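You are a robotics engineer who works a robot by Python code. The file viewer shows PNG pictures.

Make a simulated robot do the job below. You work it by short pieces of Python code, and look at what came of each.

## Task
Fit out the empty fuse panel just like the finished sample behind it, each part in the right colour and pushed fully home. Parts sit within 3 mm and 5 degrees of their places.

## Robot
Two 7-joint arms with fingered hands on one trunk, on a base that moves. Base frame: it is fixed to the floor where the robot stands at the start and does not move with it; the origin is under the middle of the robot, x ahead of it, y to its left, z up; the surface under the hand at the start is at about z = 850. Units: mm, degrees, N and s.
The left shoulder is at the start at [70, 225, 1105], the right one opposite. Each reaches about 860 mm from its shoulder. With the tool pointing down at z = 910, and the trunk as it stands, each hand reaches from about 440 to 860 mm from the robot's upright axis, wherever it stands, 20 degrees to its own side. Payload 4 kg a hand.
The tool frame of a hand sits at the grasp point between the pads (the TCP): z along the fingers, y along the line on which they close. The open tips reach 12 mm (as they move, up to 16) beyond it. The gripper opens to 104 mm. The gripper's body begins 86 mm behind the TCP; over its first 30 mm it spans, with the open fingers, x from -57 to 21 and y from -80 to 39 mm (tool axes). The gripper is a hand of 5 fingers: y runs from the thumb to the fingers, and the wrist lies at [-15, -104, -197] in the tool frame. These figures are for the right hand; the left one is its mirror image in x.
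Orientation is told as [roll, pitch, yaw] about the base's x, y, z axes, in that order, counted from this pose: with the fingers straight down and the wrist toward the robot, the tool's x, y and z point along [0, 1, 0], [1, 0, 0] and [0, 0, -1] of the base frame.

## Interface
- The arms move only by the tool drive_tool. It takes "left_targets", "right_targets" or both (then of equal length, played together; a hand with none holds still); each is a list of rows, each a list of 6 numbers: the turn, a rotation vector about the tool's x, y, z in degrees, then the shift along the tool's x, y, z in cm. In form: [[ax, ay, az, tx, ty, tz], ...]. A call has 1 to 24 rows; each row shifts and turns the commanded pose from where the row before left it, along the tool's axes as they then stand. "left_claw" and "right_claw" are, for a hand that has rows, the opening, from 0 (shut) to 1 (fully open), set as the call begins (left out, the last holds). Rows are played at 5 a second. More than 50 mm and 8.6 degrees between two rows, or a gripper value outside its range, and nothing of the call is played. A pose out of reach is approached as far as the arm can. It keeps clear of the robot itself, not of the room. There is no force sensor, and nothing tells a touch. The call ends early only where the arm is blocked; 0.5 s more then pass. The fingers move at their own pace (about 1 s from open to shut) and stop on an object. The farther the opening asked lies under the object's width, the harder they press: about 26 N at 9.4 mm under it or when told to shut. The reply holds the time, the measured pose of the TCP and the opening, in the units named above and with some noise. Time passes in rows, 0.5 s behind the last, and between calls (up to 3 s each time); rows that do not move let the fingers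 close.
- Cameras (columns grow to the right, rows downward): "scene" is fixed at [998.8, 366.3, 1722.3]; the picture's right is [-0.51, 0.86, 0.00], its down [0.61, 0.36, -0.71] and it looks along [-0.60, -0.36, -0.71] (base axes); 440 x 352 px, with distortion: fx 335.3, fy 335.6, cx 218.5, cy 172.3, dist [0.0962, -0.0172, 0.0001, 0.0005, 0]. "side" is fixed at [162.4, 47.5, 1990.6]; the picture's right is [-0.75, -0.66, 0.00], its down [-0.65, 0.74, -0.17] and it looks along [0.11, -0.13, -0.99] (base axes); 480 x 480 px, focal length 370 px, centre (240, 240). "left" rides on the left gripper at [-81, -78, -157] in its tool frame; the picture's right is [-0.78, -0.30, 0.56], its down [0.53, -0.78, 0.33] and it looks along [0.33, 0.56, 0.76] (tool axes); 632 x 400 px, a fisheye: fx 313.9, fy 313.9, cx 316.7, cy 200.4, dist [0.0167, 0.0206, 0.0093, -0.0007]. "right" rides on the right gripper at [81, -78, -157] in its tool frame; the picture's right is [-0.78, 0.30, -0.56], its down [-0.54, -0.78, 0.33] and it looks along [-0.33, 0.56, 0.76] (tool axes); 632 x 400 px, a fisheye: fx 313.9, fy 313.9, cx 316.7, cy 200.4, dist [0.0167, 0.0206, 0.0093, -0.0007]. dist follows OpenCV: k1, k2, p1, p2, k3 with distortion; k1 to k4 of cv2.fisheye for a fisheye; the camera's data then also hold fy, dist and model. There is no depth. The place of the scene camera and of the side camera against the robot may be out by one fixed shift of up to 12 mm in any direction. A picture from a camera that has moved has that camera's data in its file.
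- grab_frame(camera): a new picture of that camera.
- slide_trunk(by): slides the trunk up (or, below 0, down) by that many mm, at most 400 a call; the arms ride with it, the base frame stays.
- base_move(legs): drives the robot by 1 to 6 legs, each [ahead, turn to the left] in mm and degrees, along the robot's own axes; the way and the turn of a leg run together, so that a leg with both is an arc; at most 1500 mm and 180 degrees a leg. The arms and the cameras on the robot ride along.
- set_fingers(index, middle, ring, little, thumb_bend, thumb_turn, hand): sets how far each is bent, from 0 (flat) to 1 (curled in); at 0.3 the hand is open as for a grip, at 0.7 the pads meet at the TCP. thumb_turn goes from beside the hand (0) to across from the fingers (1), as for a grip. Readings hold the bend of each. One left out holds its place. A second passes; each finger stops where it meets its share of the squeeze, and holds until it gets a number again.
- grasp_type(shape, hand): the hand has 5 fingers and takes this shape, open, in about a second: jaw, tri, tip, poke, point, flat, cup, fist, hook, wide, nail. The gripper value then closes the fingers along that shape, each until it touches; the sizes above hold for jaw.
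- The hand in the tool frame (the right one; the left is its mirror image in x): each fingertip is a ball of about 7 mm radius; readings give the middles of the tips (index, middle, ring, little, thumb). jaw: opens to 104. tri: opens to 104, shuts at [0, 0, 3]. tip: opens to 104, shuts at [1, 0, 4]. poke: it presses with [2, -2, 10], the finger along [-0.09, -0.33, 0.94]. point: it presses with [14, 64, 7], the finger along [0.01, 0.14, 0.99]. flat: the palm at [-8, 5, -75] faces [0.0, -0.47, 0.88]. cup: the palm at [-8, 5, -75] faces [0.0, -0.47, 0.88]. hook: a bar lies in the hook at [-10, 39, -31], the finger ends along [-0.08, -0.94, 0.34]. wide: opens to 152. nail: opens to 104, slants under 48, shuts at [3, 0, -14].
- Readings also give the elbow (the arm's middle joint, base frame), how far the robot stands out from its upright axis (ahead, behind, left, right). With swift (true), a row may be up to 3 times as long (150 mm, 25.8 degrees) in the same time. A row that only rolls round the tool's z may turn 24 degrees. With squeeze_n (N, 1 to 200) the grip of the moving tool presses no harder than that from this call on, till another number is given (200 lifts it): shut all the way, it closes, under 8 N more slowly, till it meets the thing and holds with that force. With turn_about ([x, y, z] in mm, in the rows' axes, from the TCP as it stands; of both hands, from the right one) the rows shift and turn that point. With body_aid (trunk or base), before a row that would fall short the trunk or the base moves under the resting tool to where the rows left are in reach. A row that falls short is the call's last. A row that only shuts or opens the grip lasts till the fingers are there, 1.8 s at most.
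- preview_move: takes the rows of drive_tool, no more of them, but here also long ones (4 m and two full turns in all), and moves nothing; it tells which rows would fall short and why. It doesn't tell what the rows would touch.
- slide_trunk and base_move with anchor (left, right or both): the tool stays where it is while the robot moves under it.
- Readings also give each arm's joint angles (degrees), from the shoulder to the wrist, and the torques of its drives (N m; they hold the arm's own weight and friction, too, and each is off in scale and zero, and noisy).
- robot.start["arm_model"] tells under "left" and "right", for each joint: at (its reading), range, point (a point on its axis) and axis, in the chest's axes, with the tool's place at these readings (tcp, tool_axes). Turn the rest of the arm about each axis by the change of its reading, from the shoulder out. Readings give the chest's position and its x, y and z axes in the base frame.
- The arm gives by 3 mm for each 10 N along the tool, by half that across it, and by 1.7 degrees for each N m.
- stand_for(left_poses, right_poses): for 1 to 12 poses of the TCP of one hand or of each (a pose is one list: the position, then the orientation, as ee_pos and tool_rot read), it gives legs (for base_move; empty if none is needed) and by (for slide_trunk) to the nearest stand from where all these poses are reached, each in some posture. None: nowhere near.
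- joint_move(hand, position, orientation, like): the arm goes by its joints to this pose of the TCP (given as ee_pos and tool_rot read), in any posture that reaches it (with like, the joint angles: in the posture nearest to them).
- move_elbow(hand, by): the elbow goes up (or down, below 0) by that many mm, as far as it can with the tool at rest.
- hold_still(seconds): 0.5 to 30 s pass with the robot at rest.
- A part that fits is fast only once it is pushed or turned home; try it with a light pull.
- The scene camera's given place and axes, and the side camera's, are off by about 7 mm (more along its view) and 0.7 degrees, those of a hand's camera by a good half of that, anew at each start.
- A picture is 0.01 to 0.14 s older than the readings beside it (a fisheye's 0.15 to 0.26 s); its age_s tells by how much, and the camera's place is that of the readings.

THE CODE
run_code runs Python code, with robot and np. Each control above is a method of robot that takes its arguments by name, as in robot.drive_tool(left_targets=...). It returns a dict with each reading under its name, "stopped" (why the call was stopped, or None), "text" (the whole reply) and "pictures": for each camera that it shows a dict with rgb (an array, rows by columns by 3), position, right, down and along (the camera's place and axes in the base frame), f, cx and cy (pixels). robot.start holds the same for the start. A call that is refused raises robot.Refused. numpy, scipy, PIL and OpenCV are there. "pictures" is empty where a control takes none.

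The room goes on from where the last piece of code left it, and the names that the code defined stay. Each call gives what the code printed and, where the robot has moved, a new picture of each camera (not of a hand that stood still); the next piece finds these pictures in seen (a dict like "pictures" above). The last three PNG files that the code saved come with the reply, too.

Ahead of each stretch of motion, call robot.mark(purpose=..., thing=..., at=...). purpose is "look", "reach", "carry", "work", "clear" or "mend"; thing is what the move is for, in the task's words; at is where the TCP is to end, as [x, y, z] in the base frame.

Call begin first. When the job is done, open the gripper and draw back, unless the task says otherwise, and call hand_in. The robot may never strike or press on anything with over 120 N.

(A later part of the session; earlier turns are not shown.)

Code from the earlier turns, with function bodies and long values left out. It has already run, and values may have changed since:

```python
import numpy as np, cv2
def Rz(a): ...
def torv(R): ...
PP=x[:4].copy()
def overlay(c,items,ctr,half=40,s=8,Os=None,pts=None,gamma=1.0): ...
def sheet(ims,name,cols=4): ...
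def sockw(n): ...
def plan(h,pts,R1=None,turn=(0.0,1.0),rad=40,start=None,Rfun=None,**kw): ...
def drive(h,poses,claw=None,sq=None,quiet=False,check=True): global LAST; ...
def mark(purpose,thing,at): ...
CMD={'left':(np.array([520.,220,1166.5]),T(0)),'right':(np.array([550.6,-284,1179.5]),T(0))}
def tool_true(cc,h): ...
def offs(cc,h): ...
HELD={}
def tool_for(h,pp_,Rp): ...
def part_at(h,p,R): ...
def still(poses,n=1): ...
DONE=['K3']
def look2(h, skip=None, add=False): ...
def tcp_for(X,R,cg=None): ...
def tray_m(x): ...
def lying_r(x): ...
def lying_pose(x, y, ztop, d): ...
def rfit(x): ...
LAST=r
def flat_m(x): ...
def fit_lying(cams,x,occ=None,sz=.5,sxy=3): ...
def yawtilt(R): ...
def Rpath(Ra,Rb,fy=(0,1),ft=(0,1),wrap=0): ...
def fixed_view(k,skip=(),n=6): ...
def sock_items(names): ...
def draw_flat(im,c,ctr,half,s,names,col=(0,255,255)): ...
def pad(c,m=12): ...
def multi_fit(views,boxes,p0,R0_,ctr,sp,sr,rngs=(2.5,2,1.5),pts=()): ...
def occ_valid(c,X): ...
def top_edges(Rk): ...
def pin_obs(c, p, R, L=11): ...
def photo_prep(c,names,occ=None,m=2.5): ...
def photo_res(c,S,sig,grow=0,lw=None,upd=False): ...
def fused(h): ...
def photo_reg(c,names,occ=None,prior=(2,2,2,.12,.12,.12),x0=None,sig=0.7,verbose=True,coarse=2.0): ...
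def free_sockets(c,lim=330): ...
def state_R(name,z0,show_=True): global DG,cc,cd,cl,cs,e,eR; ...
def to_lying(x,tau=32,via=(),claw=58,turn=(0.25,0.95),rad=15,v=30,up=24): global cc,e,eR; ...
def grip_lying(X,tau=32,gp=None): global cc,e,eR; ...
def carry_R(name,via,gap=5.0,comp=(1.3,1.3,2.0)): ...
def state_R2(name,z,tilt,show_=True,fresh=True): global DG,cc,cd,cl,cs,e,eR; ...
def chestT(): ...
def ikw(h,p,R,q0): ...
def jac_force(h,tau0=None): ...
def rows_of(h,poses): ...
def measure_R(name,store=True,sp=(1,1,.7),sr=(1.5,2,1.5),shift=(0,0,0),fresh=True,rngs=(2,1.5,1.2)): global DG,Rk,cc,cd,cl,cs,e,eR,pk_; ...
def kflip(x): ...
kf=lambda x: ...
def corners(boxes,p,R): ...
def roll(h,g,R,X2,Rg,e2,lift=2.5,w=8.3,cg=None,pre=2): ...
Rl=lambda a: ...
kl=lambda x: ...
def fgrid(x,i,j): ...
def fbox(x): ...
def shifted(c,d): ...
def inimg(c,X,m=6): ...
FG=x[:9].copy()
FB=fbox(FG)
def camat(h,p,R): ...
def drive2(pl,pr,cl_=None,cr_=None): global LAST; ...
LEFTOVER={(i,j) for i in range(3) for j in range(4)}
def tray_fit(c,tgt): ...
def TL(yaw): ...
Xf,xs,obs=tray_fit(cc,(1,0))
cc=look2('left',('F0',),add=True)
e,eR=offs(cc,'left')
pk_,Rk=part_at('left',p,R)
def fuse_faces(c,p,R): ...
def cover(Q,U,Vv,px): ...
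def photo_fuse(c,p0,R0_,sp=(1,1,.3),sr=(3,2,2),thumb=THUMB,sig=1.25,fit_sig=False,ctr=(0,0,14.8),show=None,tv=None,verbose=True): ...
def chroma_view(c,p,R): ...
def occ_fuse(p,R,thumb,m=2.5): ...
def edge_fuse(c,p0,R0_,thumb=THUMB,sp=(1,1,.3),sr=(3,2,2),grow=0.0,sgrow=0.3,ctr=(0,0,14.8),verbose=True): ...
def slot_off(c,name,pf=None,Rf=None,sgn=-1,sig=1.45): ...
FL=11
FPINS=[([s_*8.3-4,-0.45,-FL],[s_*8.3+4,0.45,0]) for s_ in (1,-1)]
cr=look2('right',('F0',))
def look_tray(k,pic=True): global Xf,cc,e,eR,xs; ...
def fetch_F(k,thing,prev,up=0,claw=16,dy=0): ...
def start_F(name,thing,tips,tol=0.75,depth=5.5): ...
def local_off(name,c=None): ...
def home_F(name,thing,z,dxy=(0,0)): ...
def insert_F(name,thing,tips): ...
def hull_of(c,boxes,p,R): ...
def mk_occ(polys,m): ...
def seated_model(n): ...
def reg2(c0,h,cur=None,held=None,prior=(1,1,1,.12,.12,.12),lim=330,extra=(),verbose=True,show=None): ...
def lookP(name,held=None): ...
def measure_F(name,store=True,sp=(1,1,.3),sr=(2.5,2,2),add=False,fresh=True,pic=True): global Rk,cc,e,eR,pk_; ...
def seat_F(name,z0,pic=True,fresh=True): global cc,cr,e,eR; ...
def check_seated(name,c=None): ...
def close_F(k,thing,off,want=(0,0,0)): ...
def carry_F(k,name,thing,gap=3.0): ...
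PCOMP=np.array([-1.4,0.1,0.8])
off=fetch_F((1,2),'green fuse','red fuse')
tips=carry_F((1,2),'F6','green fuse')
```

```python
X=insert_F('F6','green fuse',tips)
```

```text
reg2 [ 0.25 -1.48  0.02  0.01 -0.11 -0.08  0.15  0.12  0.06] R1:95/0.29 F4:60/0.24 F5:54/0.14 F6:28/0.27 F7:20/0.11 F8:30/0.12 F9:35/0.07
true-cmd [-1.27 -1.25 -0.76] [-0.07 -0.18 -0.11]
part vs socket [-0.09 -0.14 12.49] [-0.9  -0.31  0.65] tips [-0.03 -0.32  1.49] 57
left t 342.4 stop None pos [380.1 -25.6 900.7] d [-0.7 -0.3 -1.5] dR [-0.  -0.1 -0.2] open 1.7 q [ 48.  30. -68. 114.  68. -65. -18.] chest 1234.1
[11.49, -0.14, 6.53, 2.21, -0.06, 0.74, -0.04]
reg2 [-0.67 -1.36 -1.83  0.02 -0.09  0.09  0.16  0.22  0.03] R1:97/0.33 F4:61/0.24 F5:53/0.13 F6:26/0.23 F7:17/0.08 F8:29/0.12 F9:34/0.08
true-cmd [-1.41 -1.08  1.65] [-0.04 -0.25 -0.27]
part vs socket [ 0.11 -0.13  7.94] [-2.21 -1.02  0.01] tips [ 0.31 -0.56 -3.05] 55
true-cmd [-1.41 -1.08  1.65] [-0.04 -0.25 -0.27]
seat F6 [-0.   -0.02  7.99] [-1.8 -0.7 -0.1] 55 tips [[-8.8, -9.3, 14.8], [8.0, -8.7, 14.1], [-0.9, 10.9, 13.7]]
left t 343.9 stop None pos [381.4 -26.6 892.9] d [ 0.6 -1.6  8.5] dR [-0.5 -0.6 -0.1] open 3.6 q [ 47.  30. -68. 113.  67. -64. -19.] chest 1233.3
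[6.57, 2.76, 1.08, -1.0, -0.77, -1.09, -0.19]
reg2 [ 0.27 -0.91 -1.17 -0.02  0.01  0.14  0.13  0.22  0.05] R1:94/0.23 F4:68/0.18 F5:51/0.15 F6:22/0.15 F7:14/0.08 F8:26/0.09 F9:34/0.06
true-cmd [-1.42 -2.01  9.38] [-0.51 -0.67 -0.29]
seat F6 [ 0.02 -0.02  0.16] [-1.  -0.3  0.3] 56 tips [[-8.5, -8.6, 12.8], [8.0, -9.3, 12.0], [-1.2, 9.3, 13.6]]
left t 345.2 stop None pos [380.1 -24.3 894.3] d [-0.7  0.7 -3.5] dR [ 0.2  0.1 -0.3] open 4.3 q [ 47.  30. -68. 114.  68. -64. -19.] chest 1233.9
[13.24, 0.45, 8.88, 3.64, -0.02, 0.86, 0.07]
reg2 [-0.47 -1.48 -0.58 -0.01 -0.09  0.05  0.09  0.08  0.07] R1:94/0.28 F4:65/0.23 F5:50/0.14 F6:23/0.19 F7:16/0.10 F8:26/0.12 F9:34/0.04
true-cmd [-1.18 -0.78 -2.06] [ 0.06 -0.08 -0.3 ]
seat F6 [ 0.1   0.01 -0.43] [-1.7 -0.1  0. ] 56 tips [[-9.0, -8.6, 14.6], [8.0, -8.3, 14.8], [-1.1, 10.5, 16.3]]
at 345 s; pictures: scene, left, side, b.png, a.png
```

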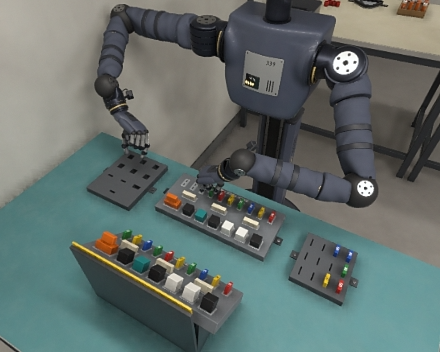

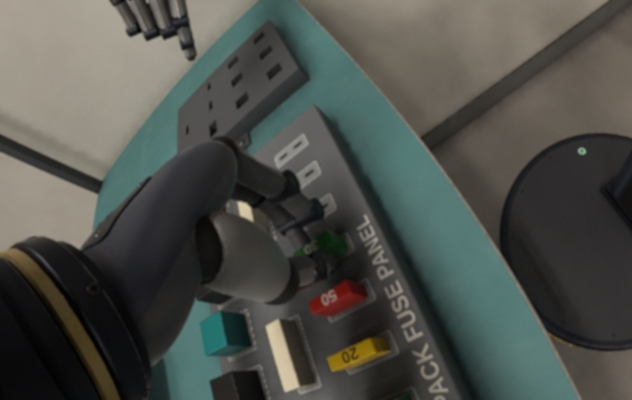

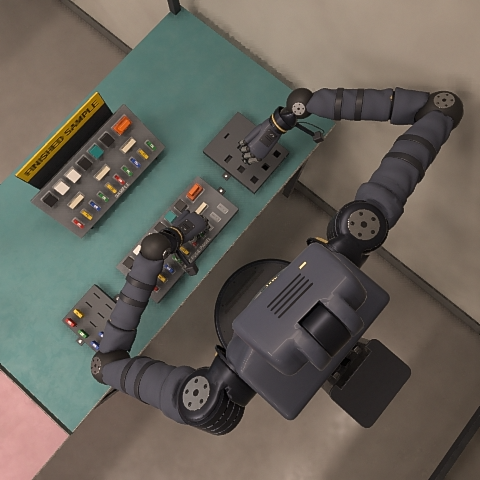

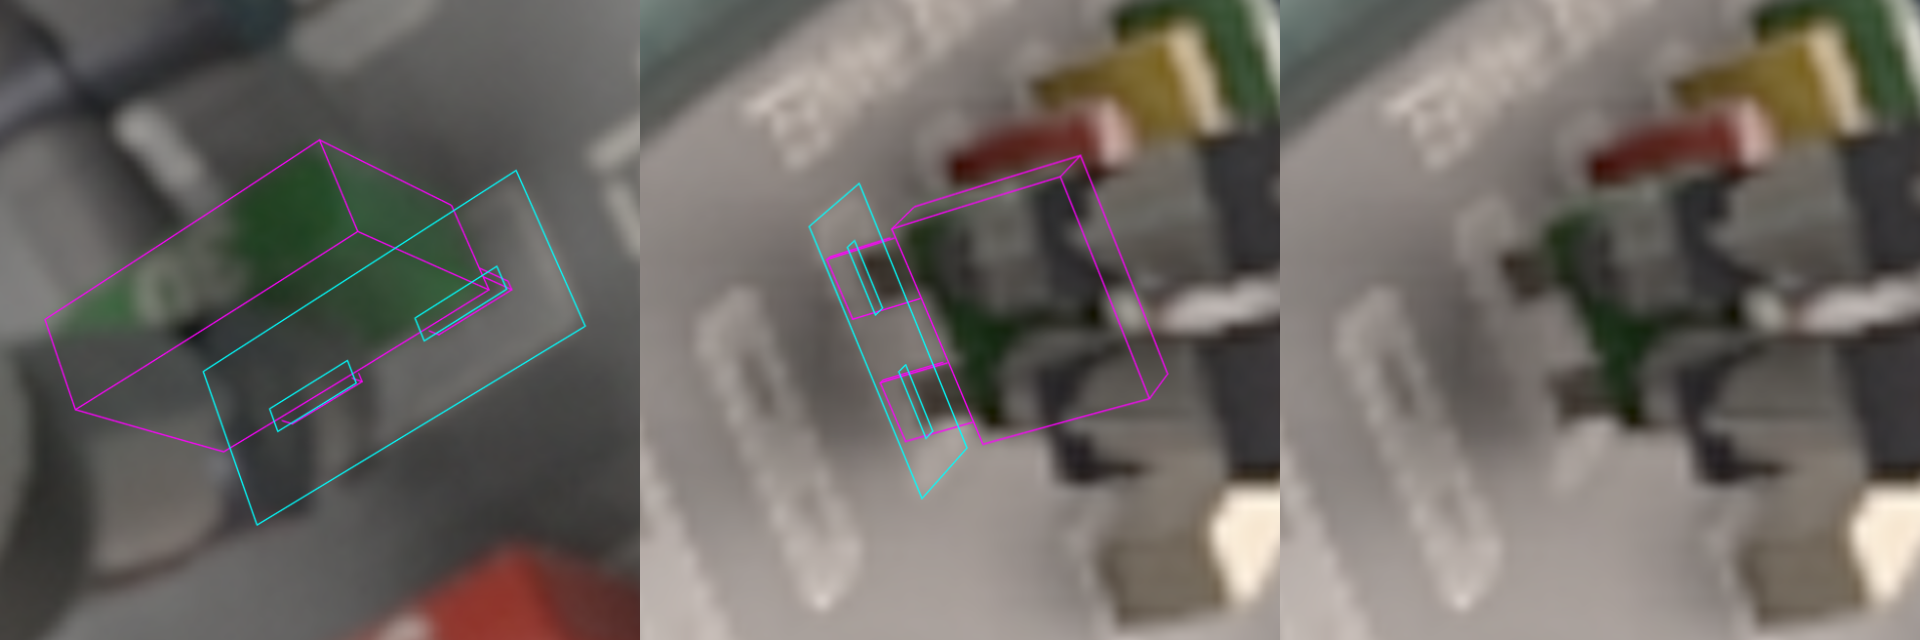

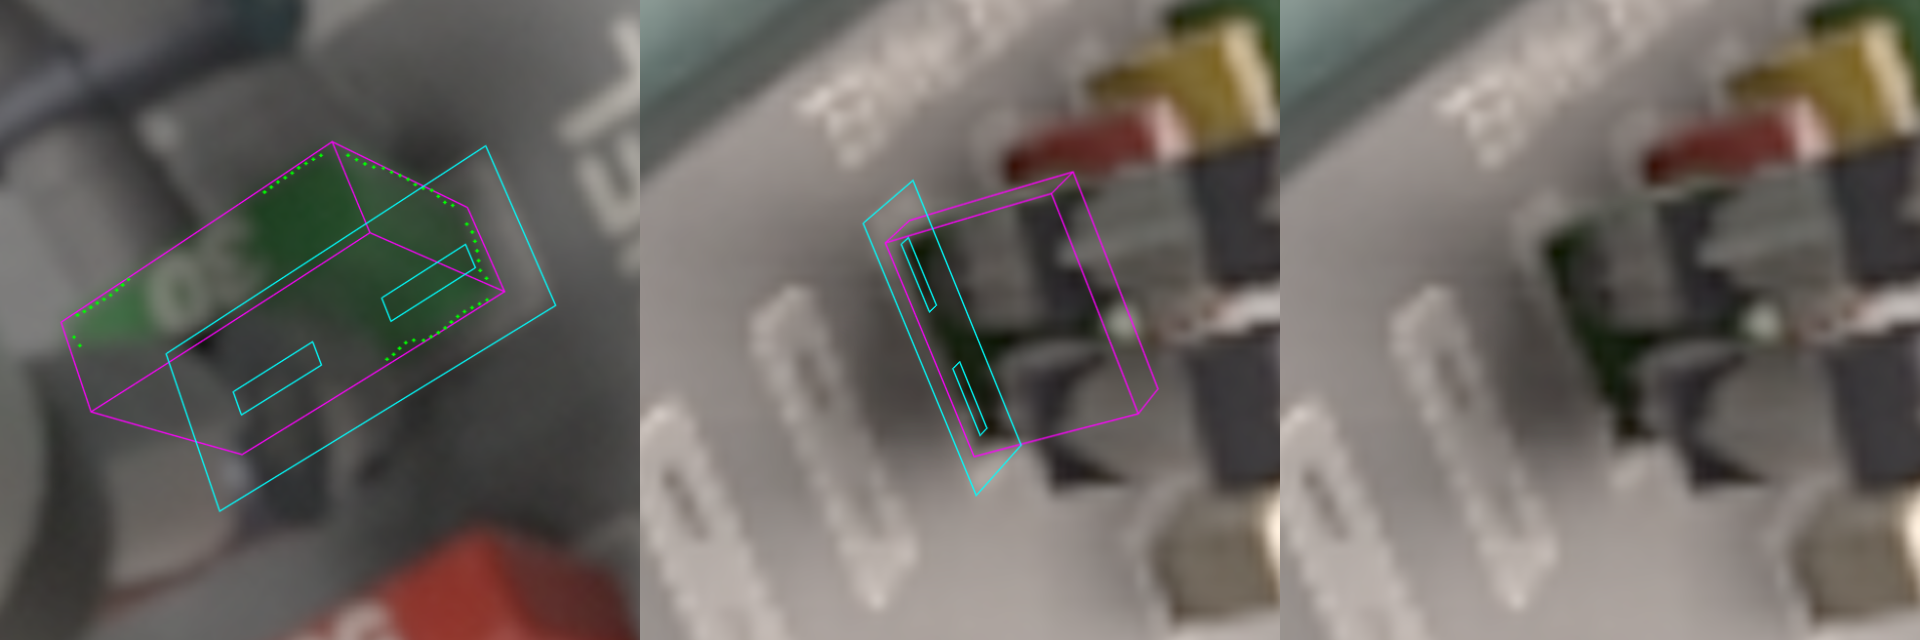

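```python
DONE.append('F6'); PCOMP=np.array([-1.2,-0.5,-0.2]); TOFF=np.array([0.0,-0.1,-0.4])
off=fetch_F((0,2),'blue fuse','green fuse')
assert abs(off).max()<3
close_F((0,2),'blue fuse',off)
tips=carry_F((0,2),'F7','blue fuse')
```

```text
16
left t 349.8 stop None pos [387.  384.2 890.5] d [ 1.5  1.9 -1.9] dR [-0.   0.1 -0.3] open 16.0 q [ 28.  82. -48.  98. 122. -66. -90.] chest 1234.9
true-cmd [ 0.15  1.19 -1.74] [-0.05  0.13 -0.26]
tray shift [-0.58  0.85 -1.52  0.01] n 5 tgt pts [25]
pinch off [ 0.73  0.22 -0.62] tips [[-8.7, -15.2, 15.1], [9.4, -15.7, 15.0], [0.5, 15.0, 14.7]]
left t 351.5 stop None pos [387.2 384.3 890.3] d [ 1.7  2.  -2.1] dR [-0.   0.1 -0.3] open 5.0 q [ 28.  82. -48.  98. 122. -66. -90.] chest 1234.9
true-cmd [ 0.31  1.26 -1.95] [-0.05  0.13 -0.26]
tray shift [-0.07  0.68 -1.79  0.01] n 5 tgt pts [25]
pinch off [ 0.38  0.47 -0.56] tips [[-8.7, -7.6, 13.8], [7.3, -9.9, 15.5], [-0.2, 10.0, 15.1]]
edge fuse [ 0.35 -0.38  0.04] [ 0.37 -1.55 -2.89] grow 0.06 sd [0.17 0.17 0.28 0.6  0.63 0.5  0.1 ] {1: (18, -0.06), 2: (14, -0.14), 4: (7, 0.3), 7: (3, 0.01), 8: (15, -0.15)}
held [ 0.79 -0.54 17.92]
16
left t 355.2 stop None pos [380.6 -61.9 906.5] d [-0.6 -0.3 -3.3] dR [-0.1 -0.1 -0.2] open 5.0 q [ 49.  25. -70. 112.  63. -64. -10.] chest 1235.1
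[307.2, 346.1, 1037.5]
reg2 [-0.72 -0.19 -0.98  0.02 -0.05 -0.02  0.01 -0.    0.  ] F5:60/0.18 F6:54/0.15 F7:26/0.17 F8:22/0.08 F9:35/0.09
true-cmd [-1.73 -0.61 -2.12] [-0.18 -0.13 -0.25]
part vs socket [-0.49 -0.29 12.09] [-1.44 -0.22 -1.34] tips [-0.45 -0.57  1.09] 56
at 355 s; pictures: scene, left, side, b.png, a.png
```

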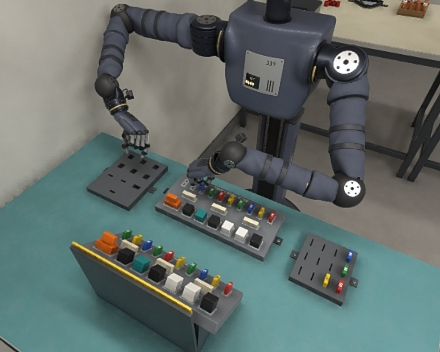

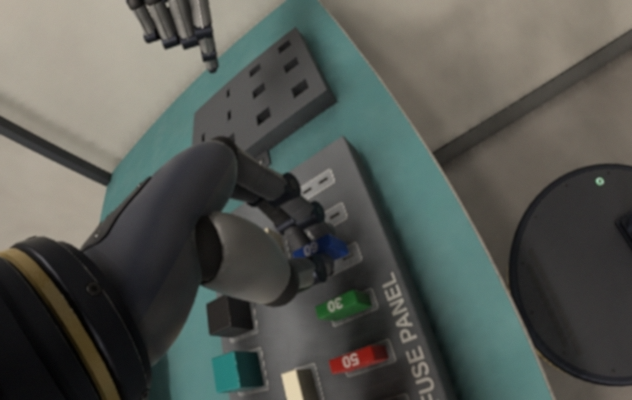

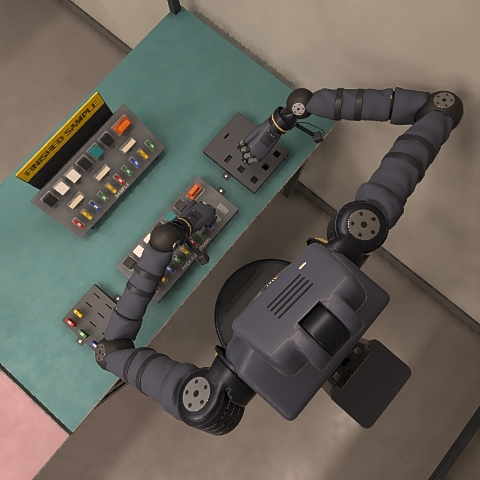

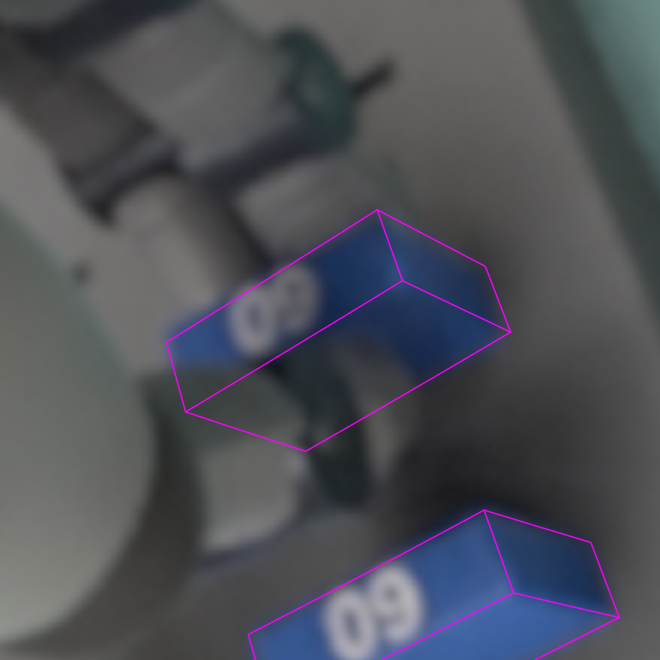

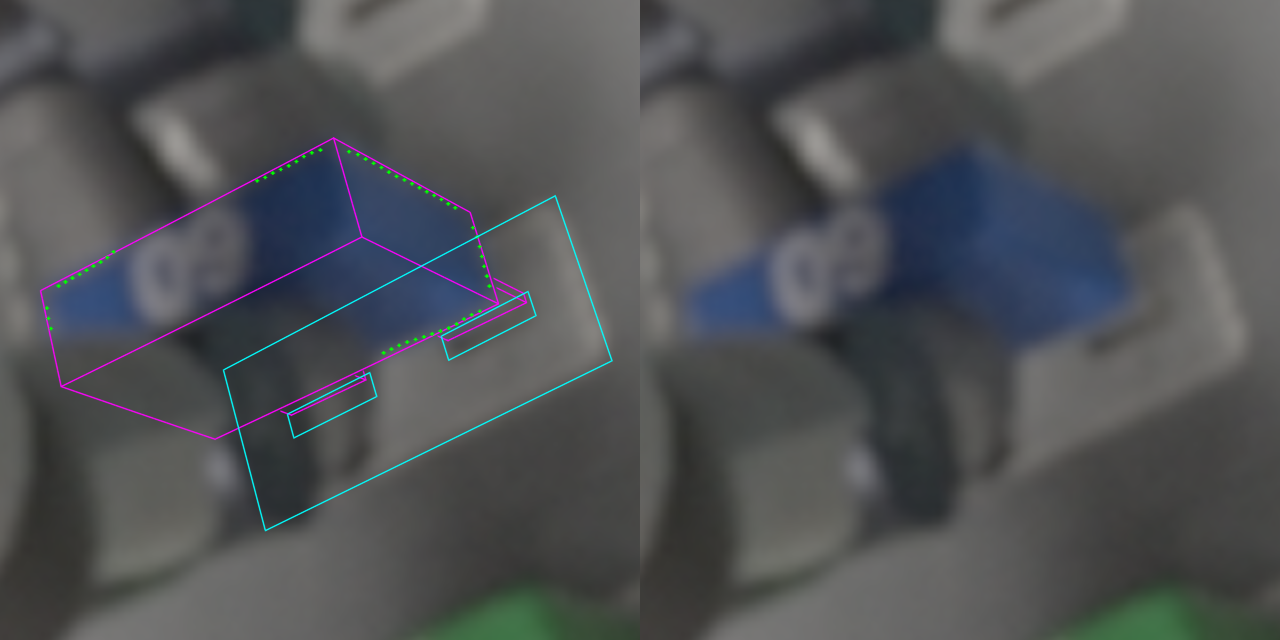

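```python
X=insert_F('F7','blue fuse',tips)
```

```text
left t 356.3 stop None pos [381.9 -61.6 902.8] d [ 0.3 -0.5 -0.4] dR [-0.2 -0.2 -0.2] open 5.0 q [ 48.  25. -70. 112.  63. -64. -10.] chest 1235.1
[12.04, -1.47, 7.15, 2.47, -0.18, 0.72, 0.02]
reg2 [ 0.2  -1.03 -0.62  0.05 -0.03 -0.07 -0.03 -0.    0.02] F5:61/0.17 F6:53/0.19 F7:27/0.18 F8:22/0.07 F9:36/0.11
true-cmd [-1.21 -0.73  0.93] [-0.27 -0.18 -0.22]
part vs socket [ 0.5  -0.21  8.55] [-2.17  0.08  0.54] tips [ 0.49 -0.62 -2.44] 54
true-cmd [-1.21 -0.73  0.93] [-0.27 -0.18 -0.22]
seat F7 [0.15 0.05 9.02] [-2.1  0.4  0.4] 56 tips [[-8.4, -9.4, 14.4], [7.9, -8.7, 14.9], [-1.0, 10.6, 14.5]]
left t 357.8 stop None pos [382.  -60.9 892.6] d [ 0.4 -0.1  8.2] dR [-0.7 -0.6 -0.3] open 3.7 q [ 47.  25. -70. 111.  63. -62. -12.] chest 1235.2
[7.54, 1.35, 2.01, -1.18, -1.06, -0.76, -0.13]
reg2 [ 0.26 -0.91 -0.84  0.04  0.   -0.02 -0.07  0.    0.04] F5:67/0.17 F6:49/0.16 F7:21/0.08 F8:18/0.14 F9:33/0.07
true-cmd [-1.55 -1.27  9.48] [-0.8  -0.47 -0.35]
seat F7 [-0.02 -0.02 -0.2 ] [-0.8 -0.6  0.8] 56 tips [[-7.9, -7.8, 12.8], [8.2, -8.2, 13.7], [-0.8, 8.7, 13.6]]
left t 359.0 stop None pos [382.3 -61.5 895.6] d [ 0.7 -0.7 -2.3] dR [-0.1 -0.1 -0.3] open 3.8 q [ 48.  25. -70. 111.  63. -63. -11.] chest 1234.4
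[13.96, -0.62, 9.56, 3.18, -0.29, 1.31, -0.06]
reg2 [ 0.83 -0.53 -0.06  0.02  0.02 -0.04  0.02 -0.    0.05] F5:64/0.19 F6:48/0.15 F7:22/0.10 F8:18/0.12 F9:33/0.06
true-cmd [-1.36 -0.68 -2.13] [-0.15 -0.07 -0.32]
seat F7 [ 0.02  0.03 -0.1 ] [-1.4 -0.3  0.8] 55 tips [[-8.5, -8.4, 13.8], [8.8, -8.9, 15.8], [-0.9, 10.7, 15.0]]
at 359 s; pictures: scene, left, side, b.png, a.png
```

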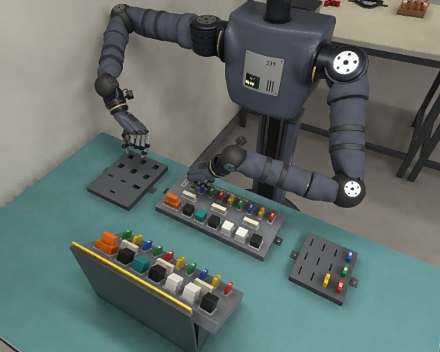

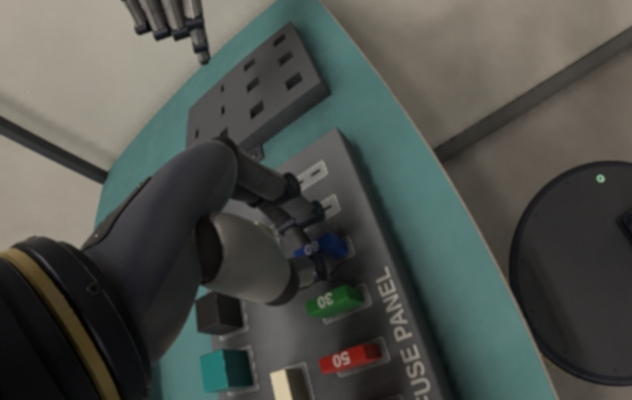

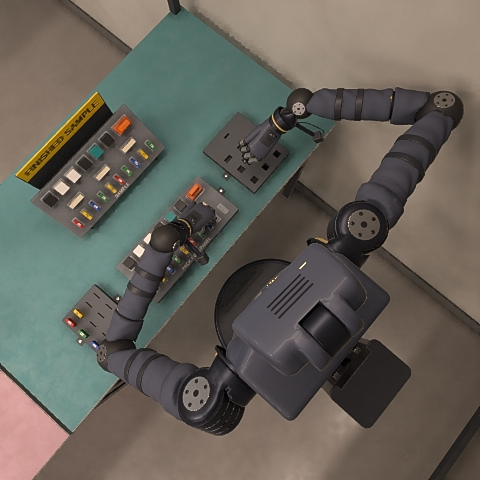

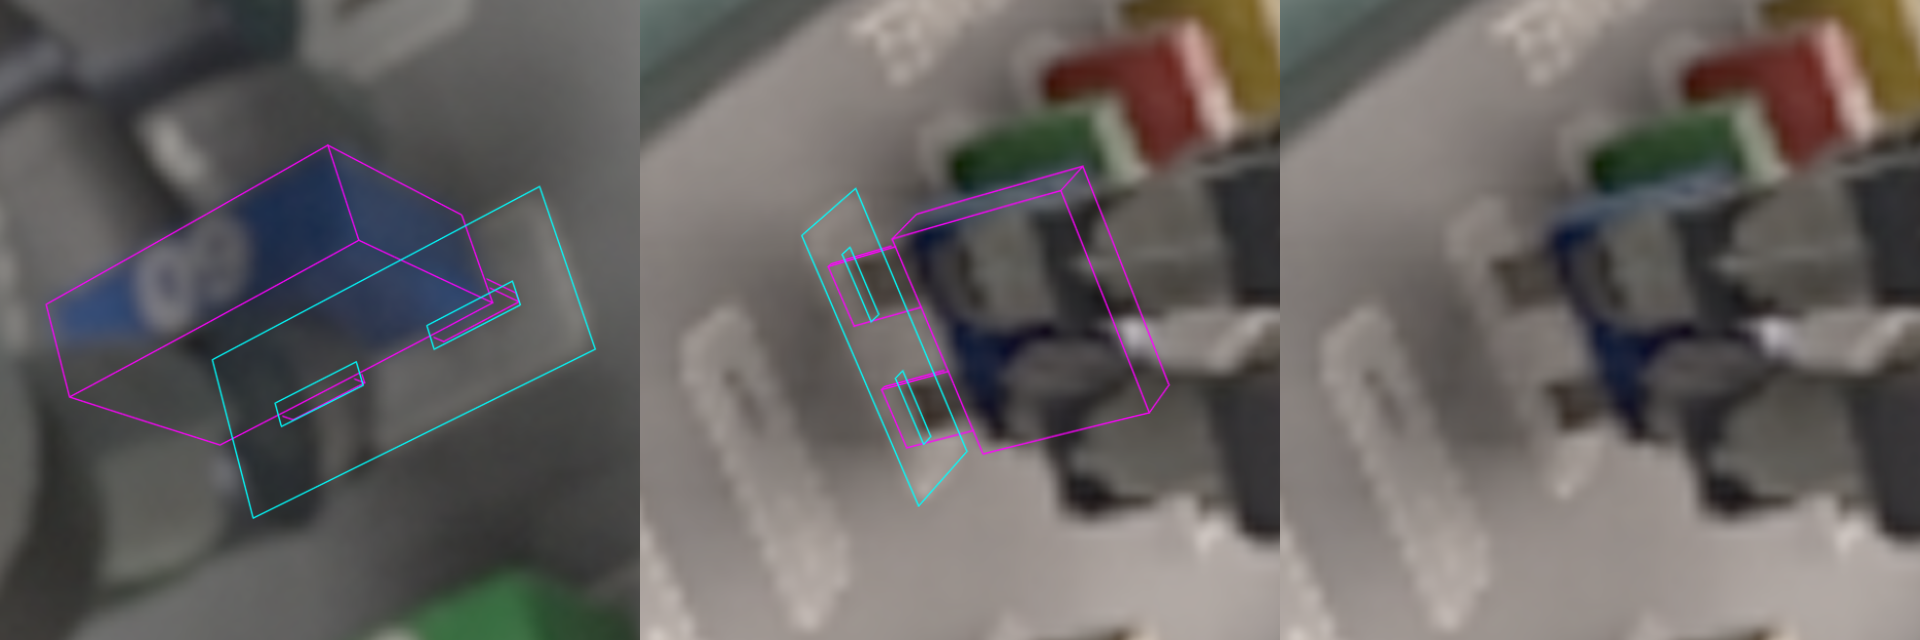

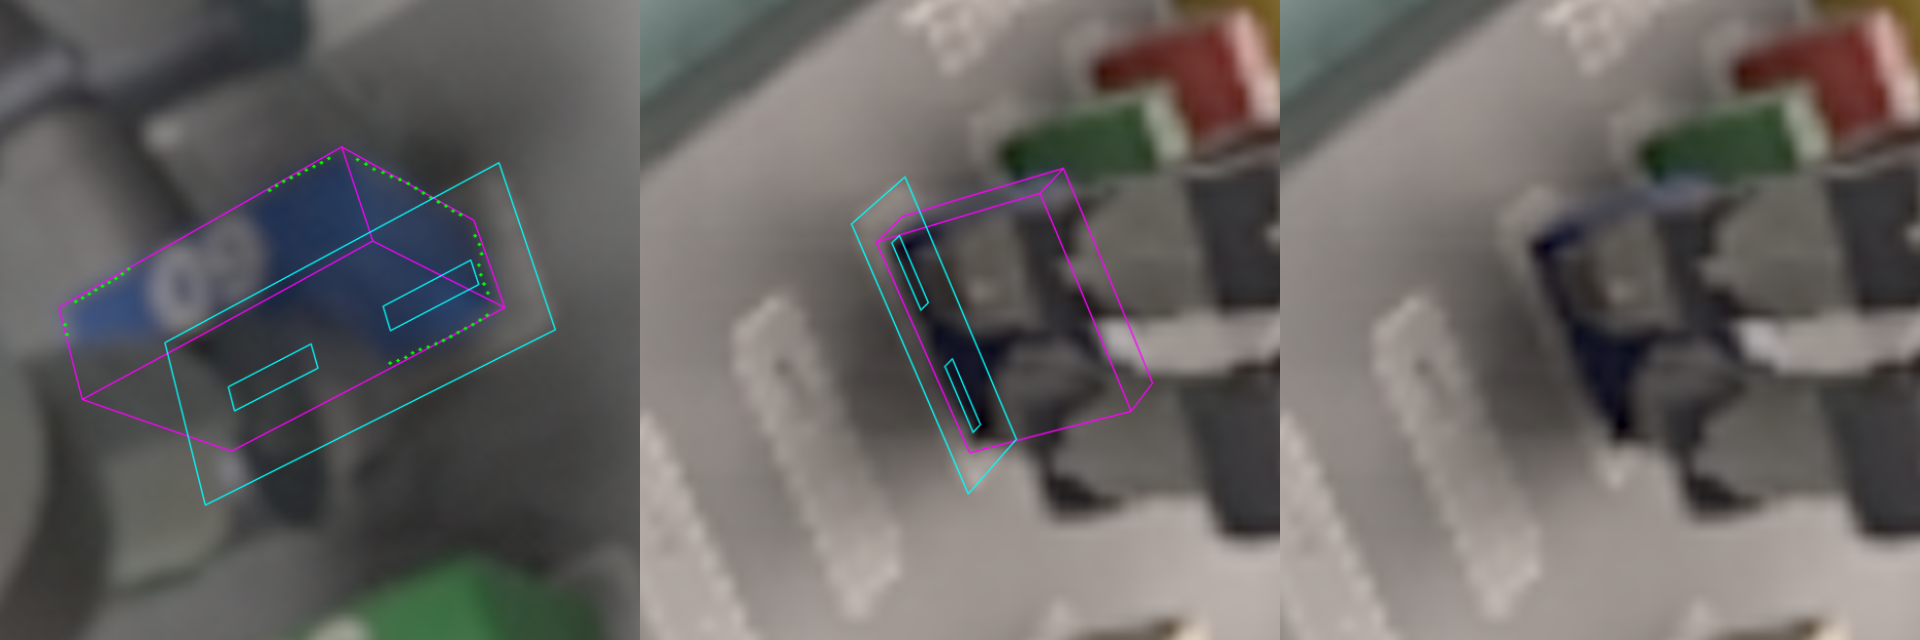

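```python
DONE.append('F7')
PCOMP=np.array([-1.3,-0.5,-0.8]) if isinstance(PCOMP,np.ndarray) else [-1.3,-0.5,-0.8]
off=fetch_F((2,2),'yellow fuse','blue fuse'); print(off)
```

```text
17
left t 363.9 stop None pos [486.1 385.6 890.9] d [ 0.4  0.8 -1.5] dR [ 0.1  0.1 -0. ] open 14.6 q [ 43.  63. -48.  76. 111. -80. -88.] chest 1235.0
true-cmd [-0.13  0.63 -0.26] [-0.    0.12  0.04]
tray shift [-0.38 -0.15 -1.11 -0.05] n 4 tgt pts [25]
pinch off [0.25 0.67 0.45] tips [[-7.5, -15.0, 15.8], [8.6, -15.0, 15.7], [-0.0, 15.6, 16.4]]
[0.25451272 0.67056915 0.45071605]
at 364 s; pictures: scene, left, side, b.png
```

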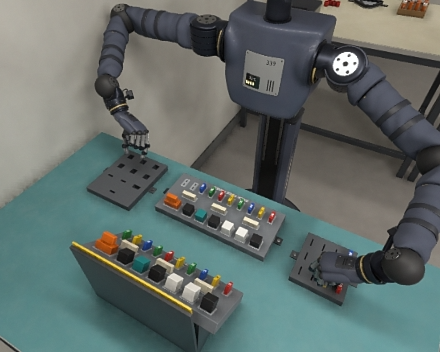

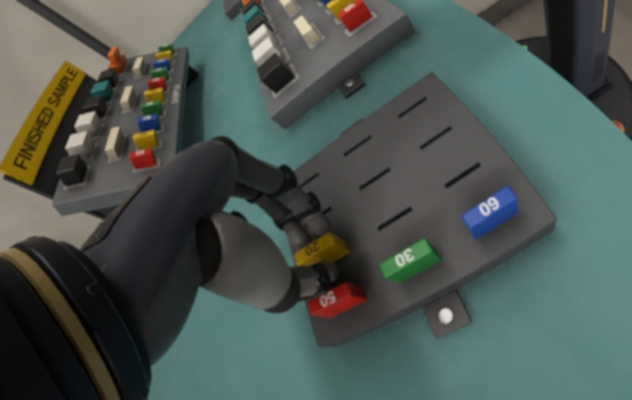

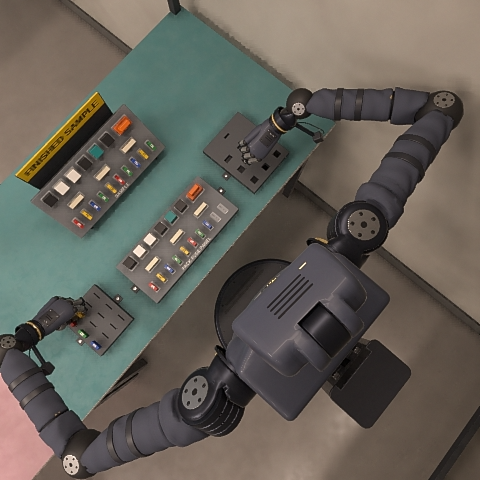

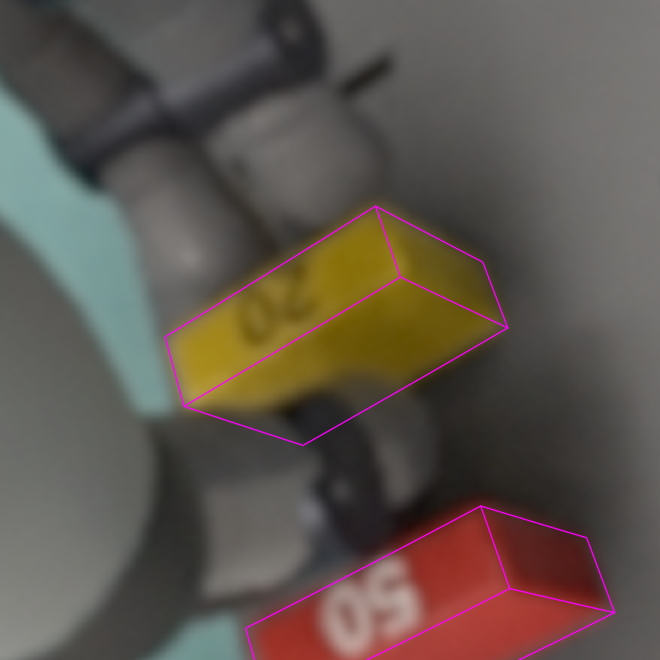

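```python
assert abs(off).max()<3
close_F((2,2),'yellow fuse',off); tips=carry_F((2,2),'F8','yellow fuse')
```

```text
left t 365.2 stop None pos [486.2 385.5 890.7] d [ 0.5  0.7 -1.7] dR [ 0.1  0.1 -0. ] open 5.1 q [ 43.  63. -48.  76. 111. -80. -88.] chest 1235.0
true-cmd [-0.06  0.56 -0.41] [-0.    0.12  0.05]
tray shift [-0.43 -0.21 -0.68 -0.13] n 4 tgt pts [25]
pinch off [ 0.38  0.67 -0.13] tips [[-8.7, -9.5, 14.4], [7.3, -8.9, 15.1], [-0.8, 9.6, 15.3]]
edge fuse [ 0.28 -0.54  0.04] [ 0.95 -0.36  0.02] grow 0.09 sd [0.18 0.18 0.28 0.66 0.65 0.53 0.11] {1: (18, -0.1), 2: (15, -0.14), 4: (7, 0.26), 7: (2, 0.22), 8: (16, -0.17)}
held [ 0.41 -0.37 18.35]
17
left t 369.2 stop None pos [383.6 -95.5 907.9] d [ 1.5  0.7 -2.9] dR [ 0.  -0.  -0.2] open 5.0 q [ 50.  19. -71. 108.  63. -64. -11.] chest 1234.8
[320.8, 316.8, 1036.5]
reg2 [-0.04 -0.77 -0.08  0.01 -0.04 -0.04 -0.05  0.1  -0.11] R2:26/0.18 F6:61/0.24 F7:53/0.14 F8:31/0.10 F9:22/0.09
true-cmd [ 0.23 -0.15 -2.32] [ 0.01 -0.02 -0.15]
part vs socket [ 1.47  0.44 12.48] [-0.46  0.78  1.35] tips [1.33 0.35 1.48] 57
at 369 s; pictures: scene, left, side, b.png, a.png
```

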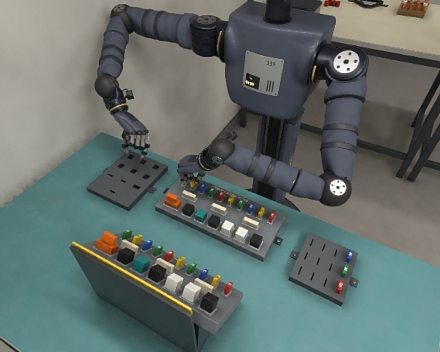

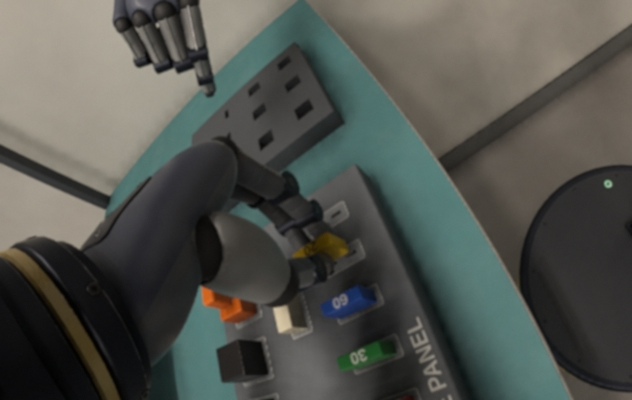

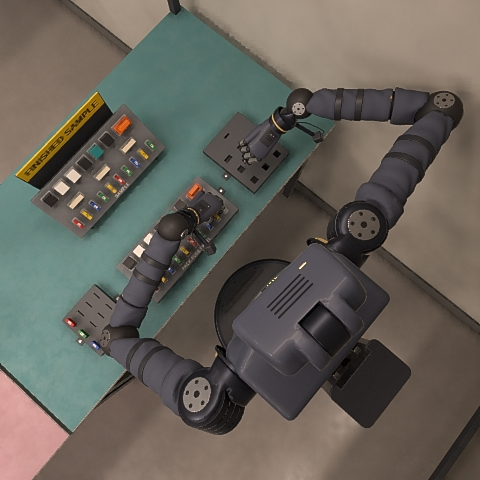

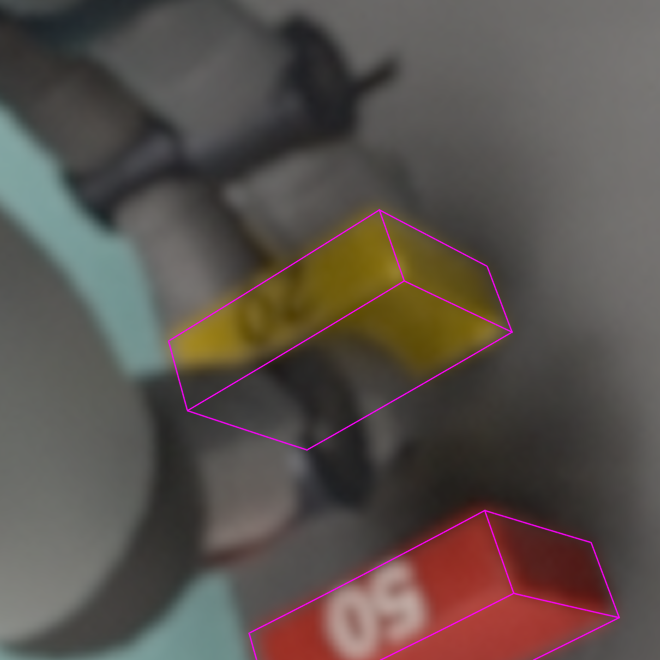

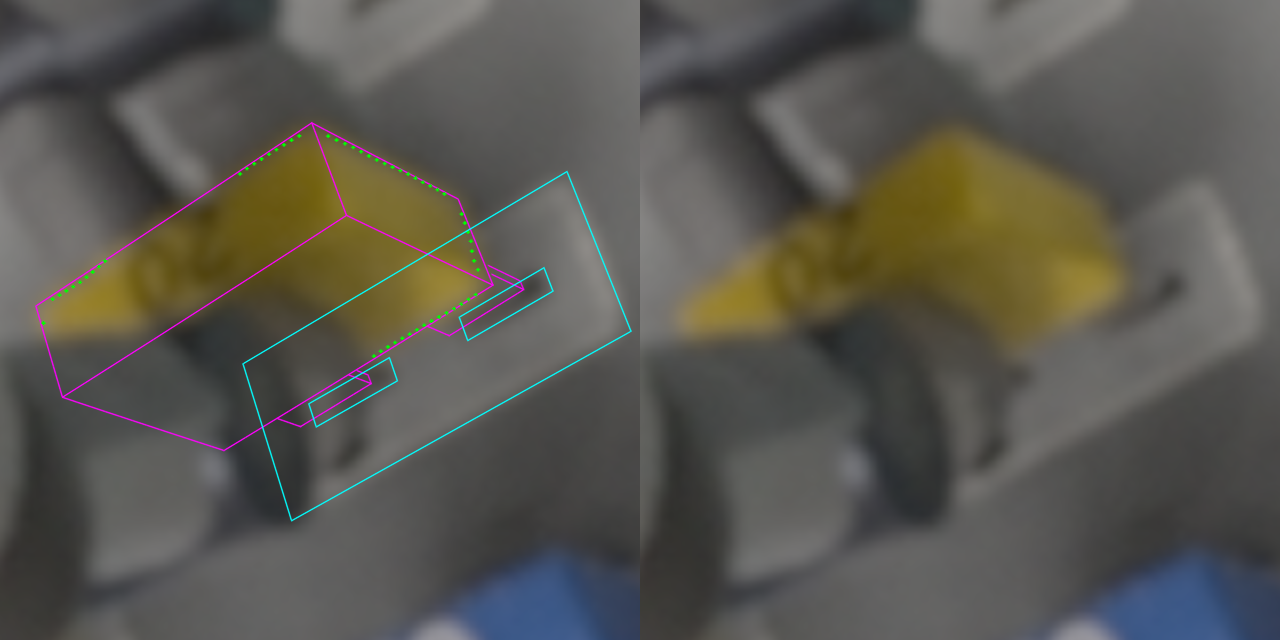

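```python
X=insert_F('F8','yellow fuse',tips)
```

```text
reg2 [ 0.05 -0.37  0.17 -0.   -0.02 -0.01 -0.04  0.17 -0.15] R2:30/0.35 F6:60/0.25 F7:55/0.17 F8:28/0.11 F9:20/0.12
true-cmd [-0.36 -0.02 -1.58] [-0.11 -0.03 -0.17]
part vs socket [-0.51  0.09 13.04] [-0.25  0.18  0.55] tips [-0.54  0.04  2.04] 57
left t 371.3 stop None pos [381.9 -96.1 901.5] d [ 0.8  0.7 -1.6] dR [-0.1  0.  -0.2] open 1.6 q [ 50.  19. -72. 108.  63. -63. -12.] chest 1234.8
[12.21, -2.57, 6.8, 2.78, -0.16, 0.88, 0.02]
reg2 [-0.13 -0.86 -0.72  0.01 -0.04 -0.03 -0.07  0.15 -0.16] R2:29/0.22 F6:63/0.27 F7:56/0.14 F8:25/0.06 F9:17/0.10
true-cmd [-0.62 -0.47 -0.01] [-0.17 -0.01 -0.23]
part vs socket [ 0.13 -0.56  6.92] [-1.29 -1.29  0.05] tips [ 0.38 -0.8  -4.07] 55
true-cmd [-0.62 -0.47 -0.01] [-0.17 -0.01 -0.23]
seat F8 [-0.15 -0.09  7.69] [-1.3 -1.5  0.2] 55 tips [[-9.2, -9.4, 13.9], [8.6, -8.8, 14.1], [-0.9, 9.6, 13.0]]
left t 372.7 stop None pos [381.5 -97.  893.4] d [ 0.4 -0.5  7.8] dR [-0.7 -0.3 -0.3] open 2.7 q [ 49.  19. -72. 107.  62. -62. -13.] chest 1235.4
[7.89, -0.63, 1.36, -0.74, -0.79, -0.39, -0.07]
reg2 [-0.33 -0.8  -0.14  0.    0.    0.02 -0.1   0.05 -0.21] R2:31/0.30 F6:67/0.27 F7:50/0.14 F8:22/0.03 F9:14/0.10
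true-cmd [-0.51 -1.02  8.55] [-0.64 -0.25 -0.27]
seat F8 [-0.01 -0.02  0.1 ] [-0.2 -0.6  0.4] 56 tips [[-8.9, -8.7, 12.4], [9.7, -8.2, 13.8], [-0.6, 9.4, 12.8]]
left t 374.0 stop None pos [381.6 -97.1 894.8] d [ 0.5 -0.6 -3.3] dR [ 0.   0.1 -0.2] open 3.5 q [ 50.  19. -72. 107.  62. -63. -12.] chest 1233.7
[13.19, -2.66, 8.54, 3.65, 0.23, 1.07, 0.06]
reg2 [ 0.1  -0.86 -0.86 -0.   -0.02 -0.02 -0.09  0.03 -0.2 ] R2:28/0.14 F6:65/0.27 F7:51/0.17 F8:21/0.05 F9:15/0.06
true-cmd [-0.39 -0.76 -2.75] [-0.04  0.14 -0.19]
seat F8 [ 0.05  0.02 -0.18] [-0.8 -0.9  0.4] 55 tips [[-9.7, -8.4, 14.0], [8.7, -9.1, 14.1], [-0.4, 10.7, 14.5]]
at 374 s; pictures: scene, left, side, b.png, a.png
```

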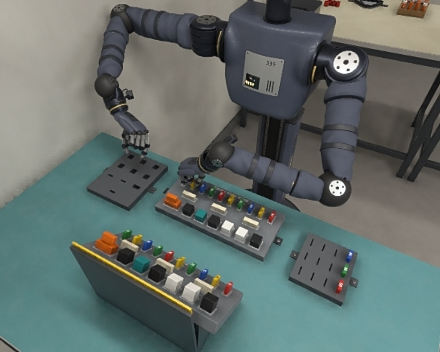

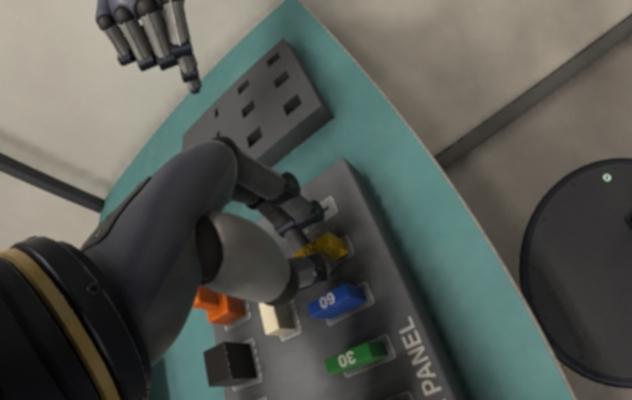

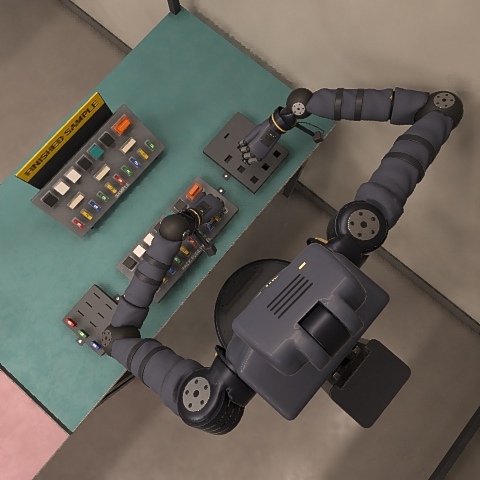

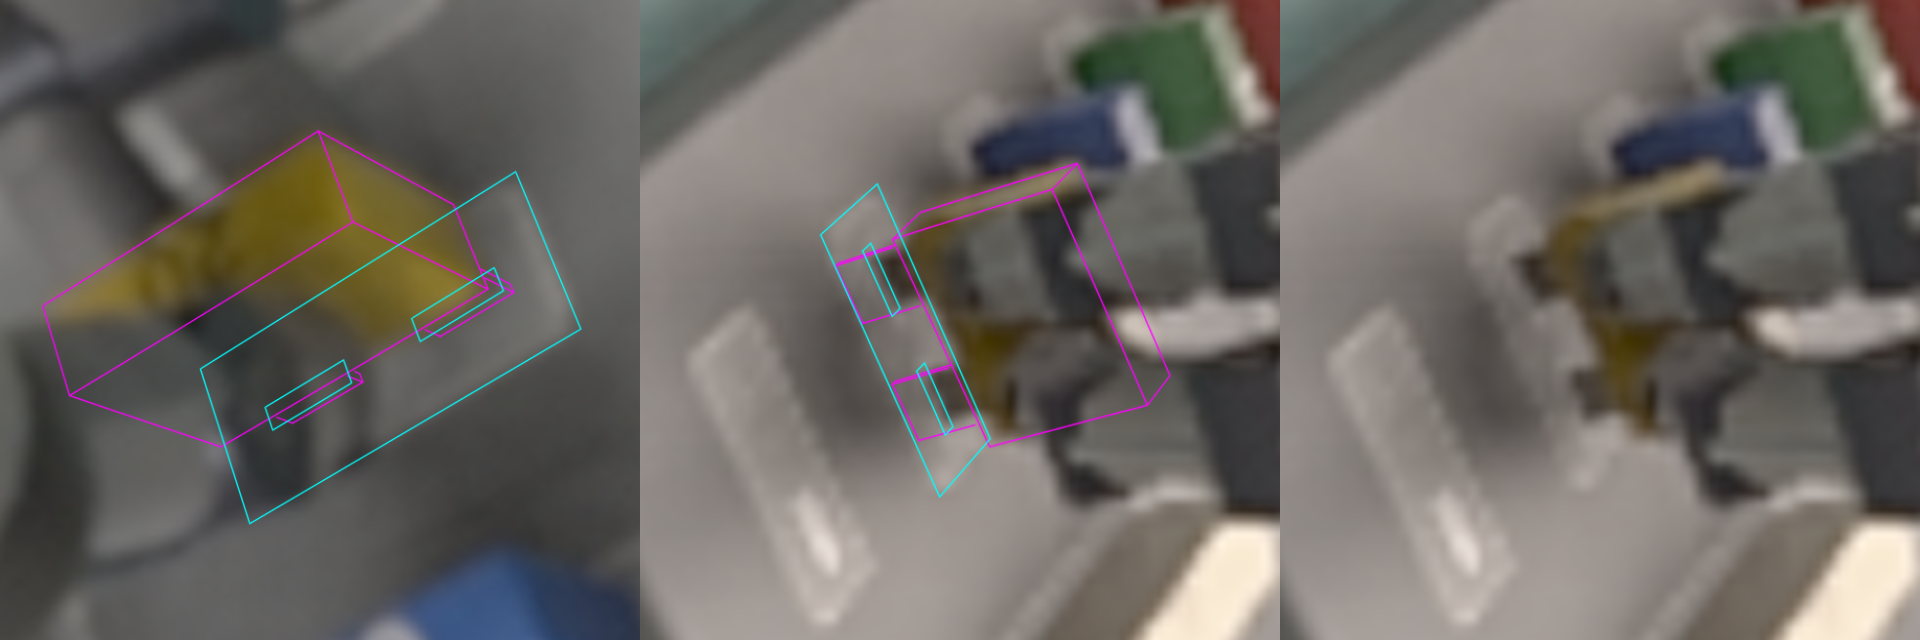

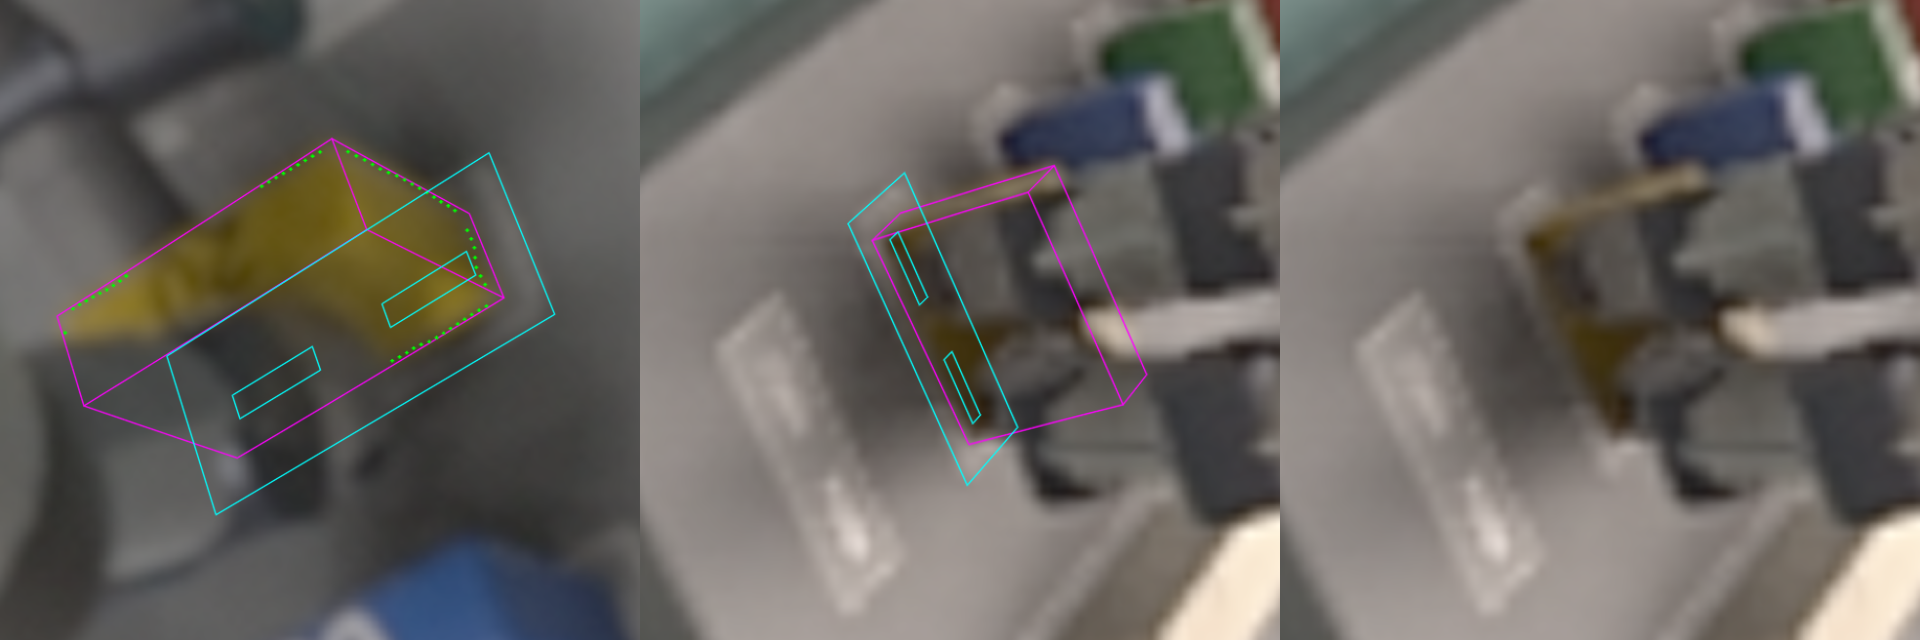

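```python
DONE.append('F8')
PCOMP=np.array([-0.6,-0.4,-1.2]) if isinstance(PCOMP,np.ndarray) else [-0.6,-0.4,-1.2]
off=fetch_F((1,3),'green fuse','yellow fuse'); print(off)
```

```text
19
left t 379.2 stop None pos [437.1 419.6 891.6] d [ 2.3  2.1 -0.8] dR [-0.   0.1 -0.1] open 14.6 q [ 38.  74. -50.  82. 119. -76. -93.] chest 1235.6
true-cmd [ 1.43  0.94 -0.31] [ 0.    0.06 -0.16]
tray shift [ 1.19  0.38 -0.65 -0.16] n 2 tgt pts [26]
pinch off [ 0.25  0.45 -0.07] tips [[-9.6, -14.9, 15.0], [8.5, -15.5, 15.0], [0.5, 16.1, 15.2]]
[ 0.2548935   0.44914156 -0.06502637]
at 379 s; pictures: scene, left, side, b.png
```

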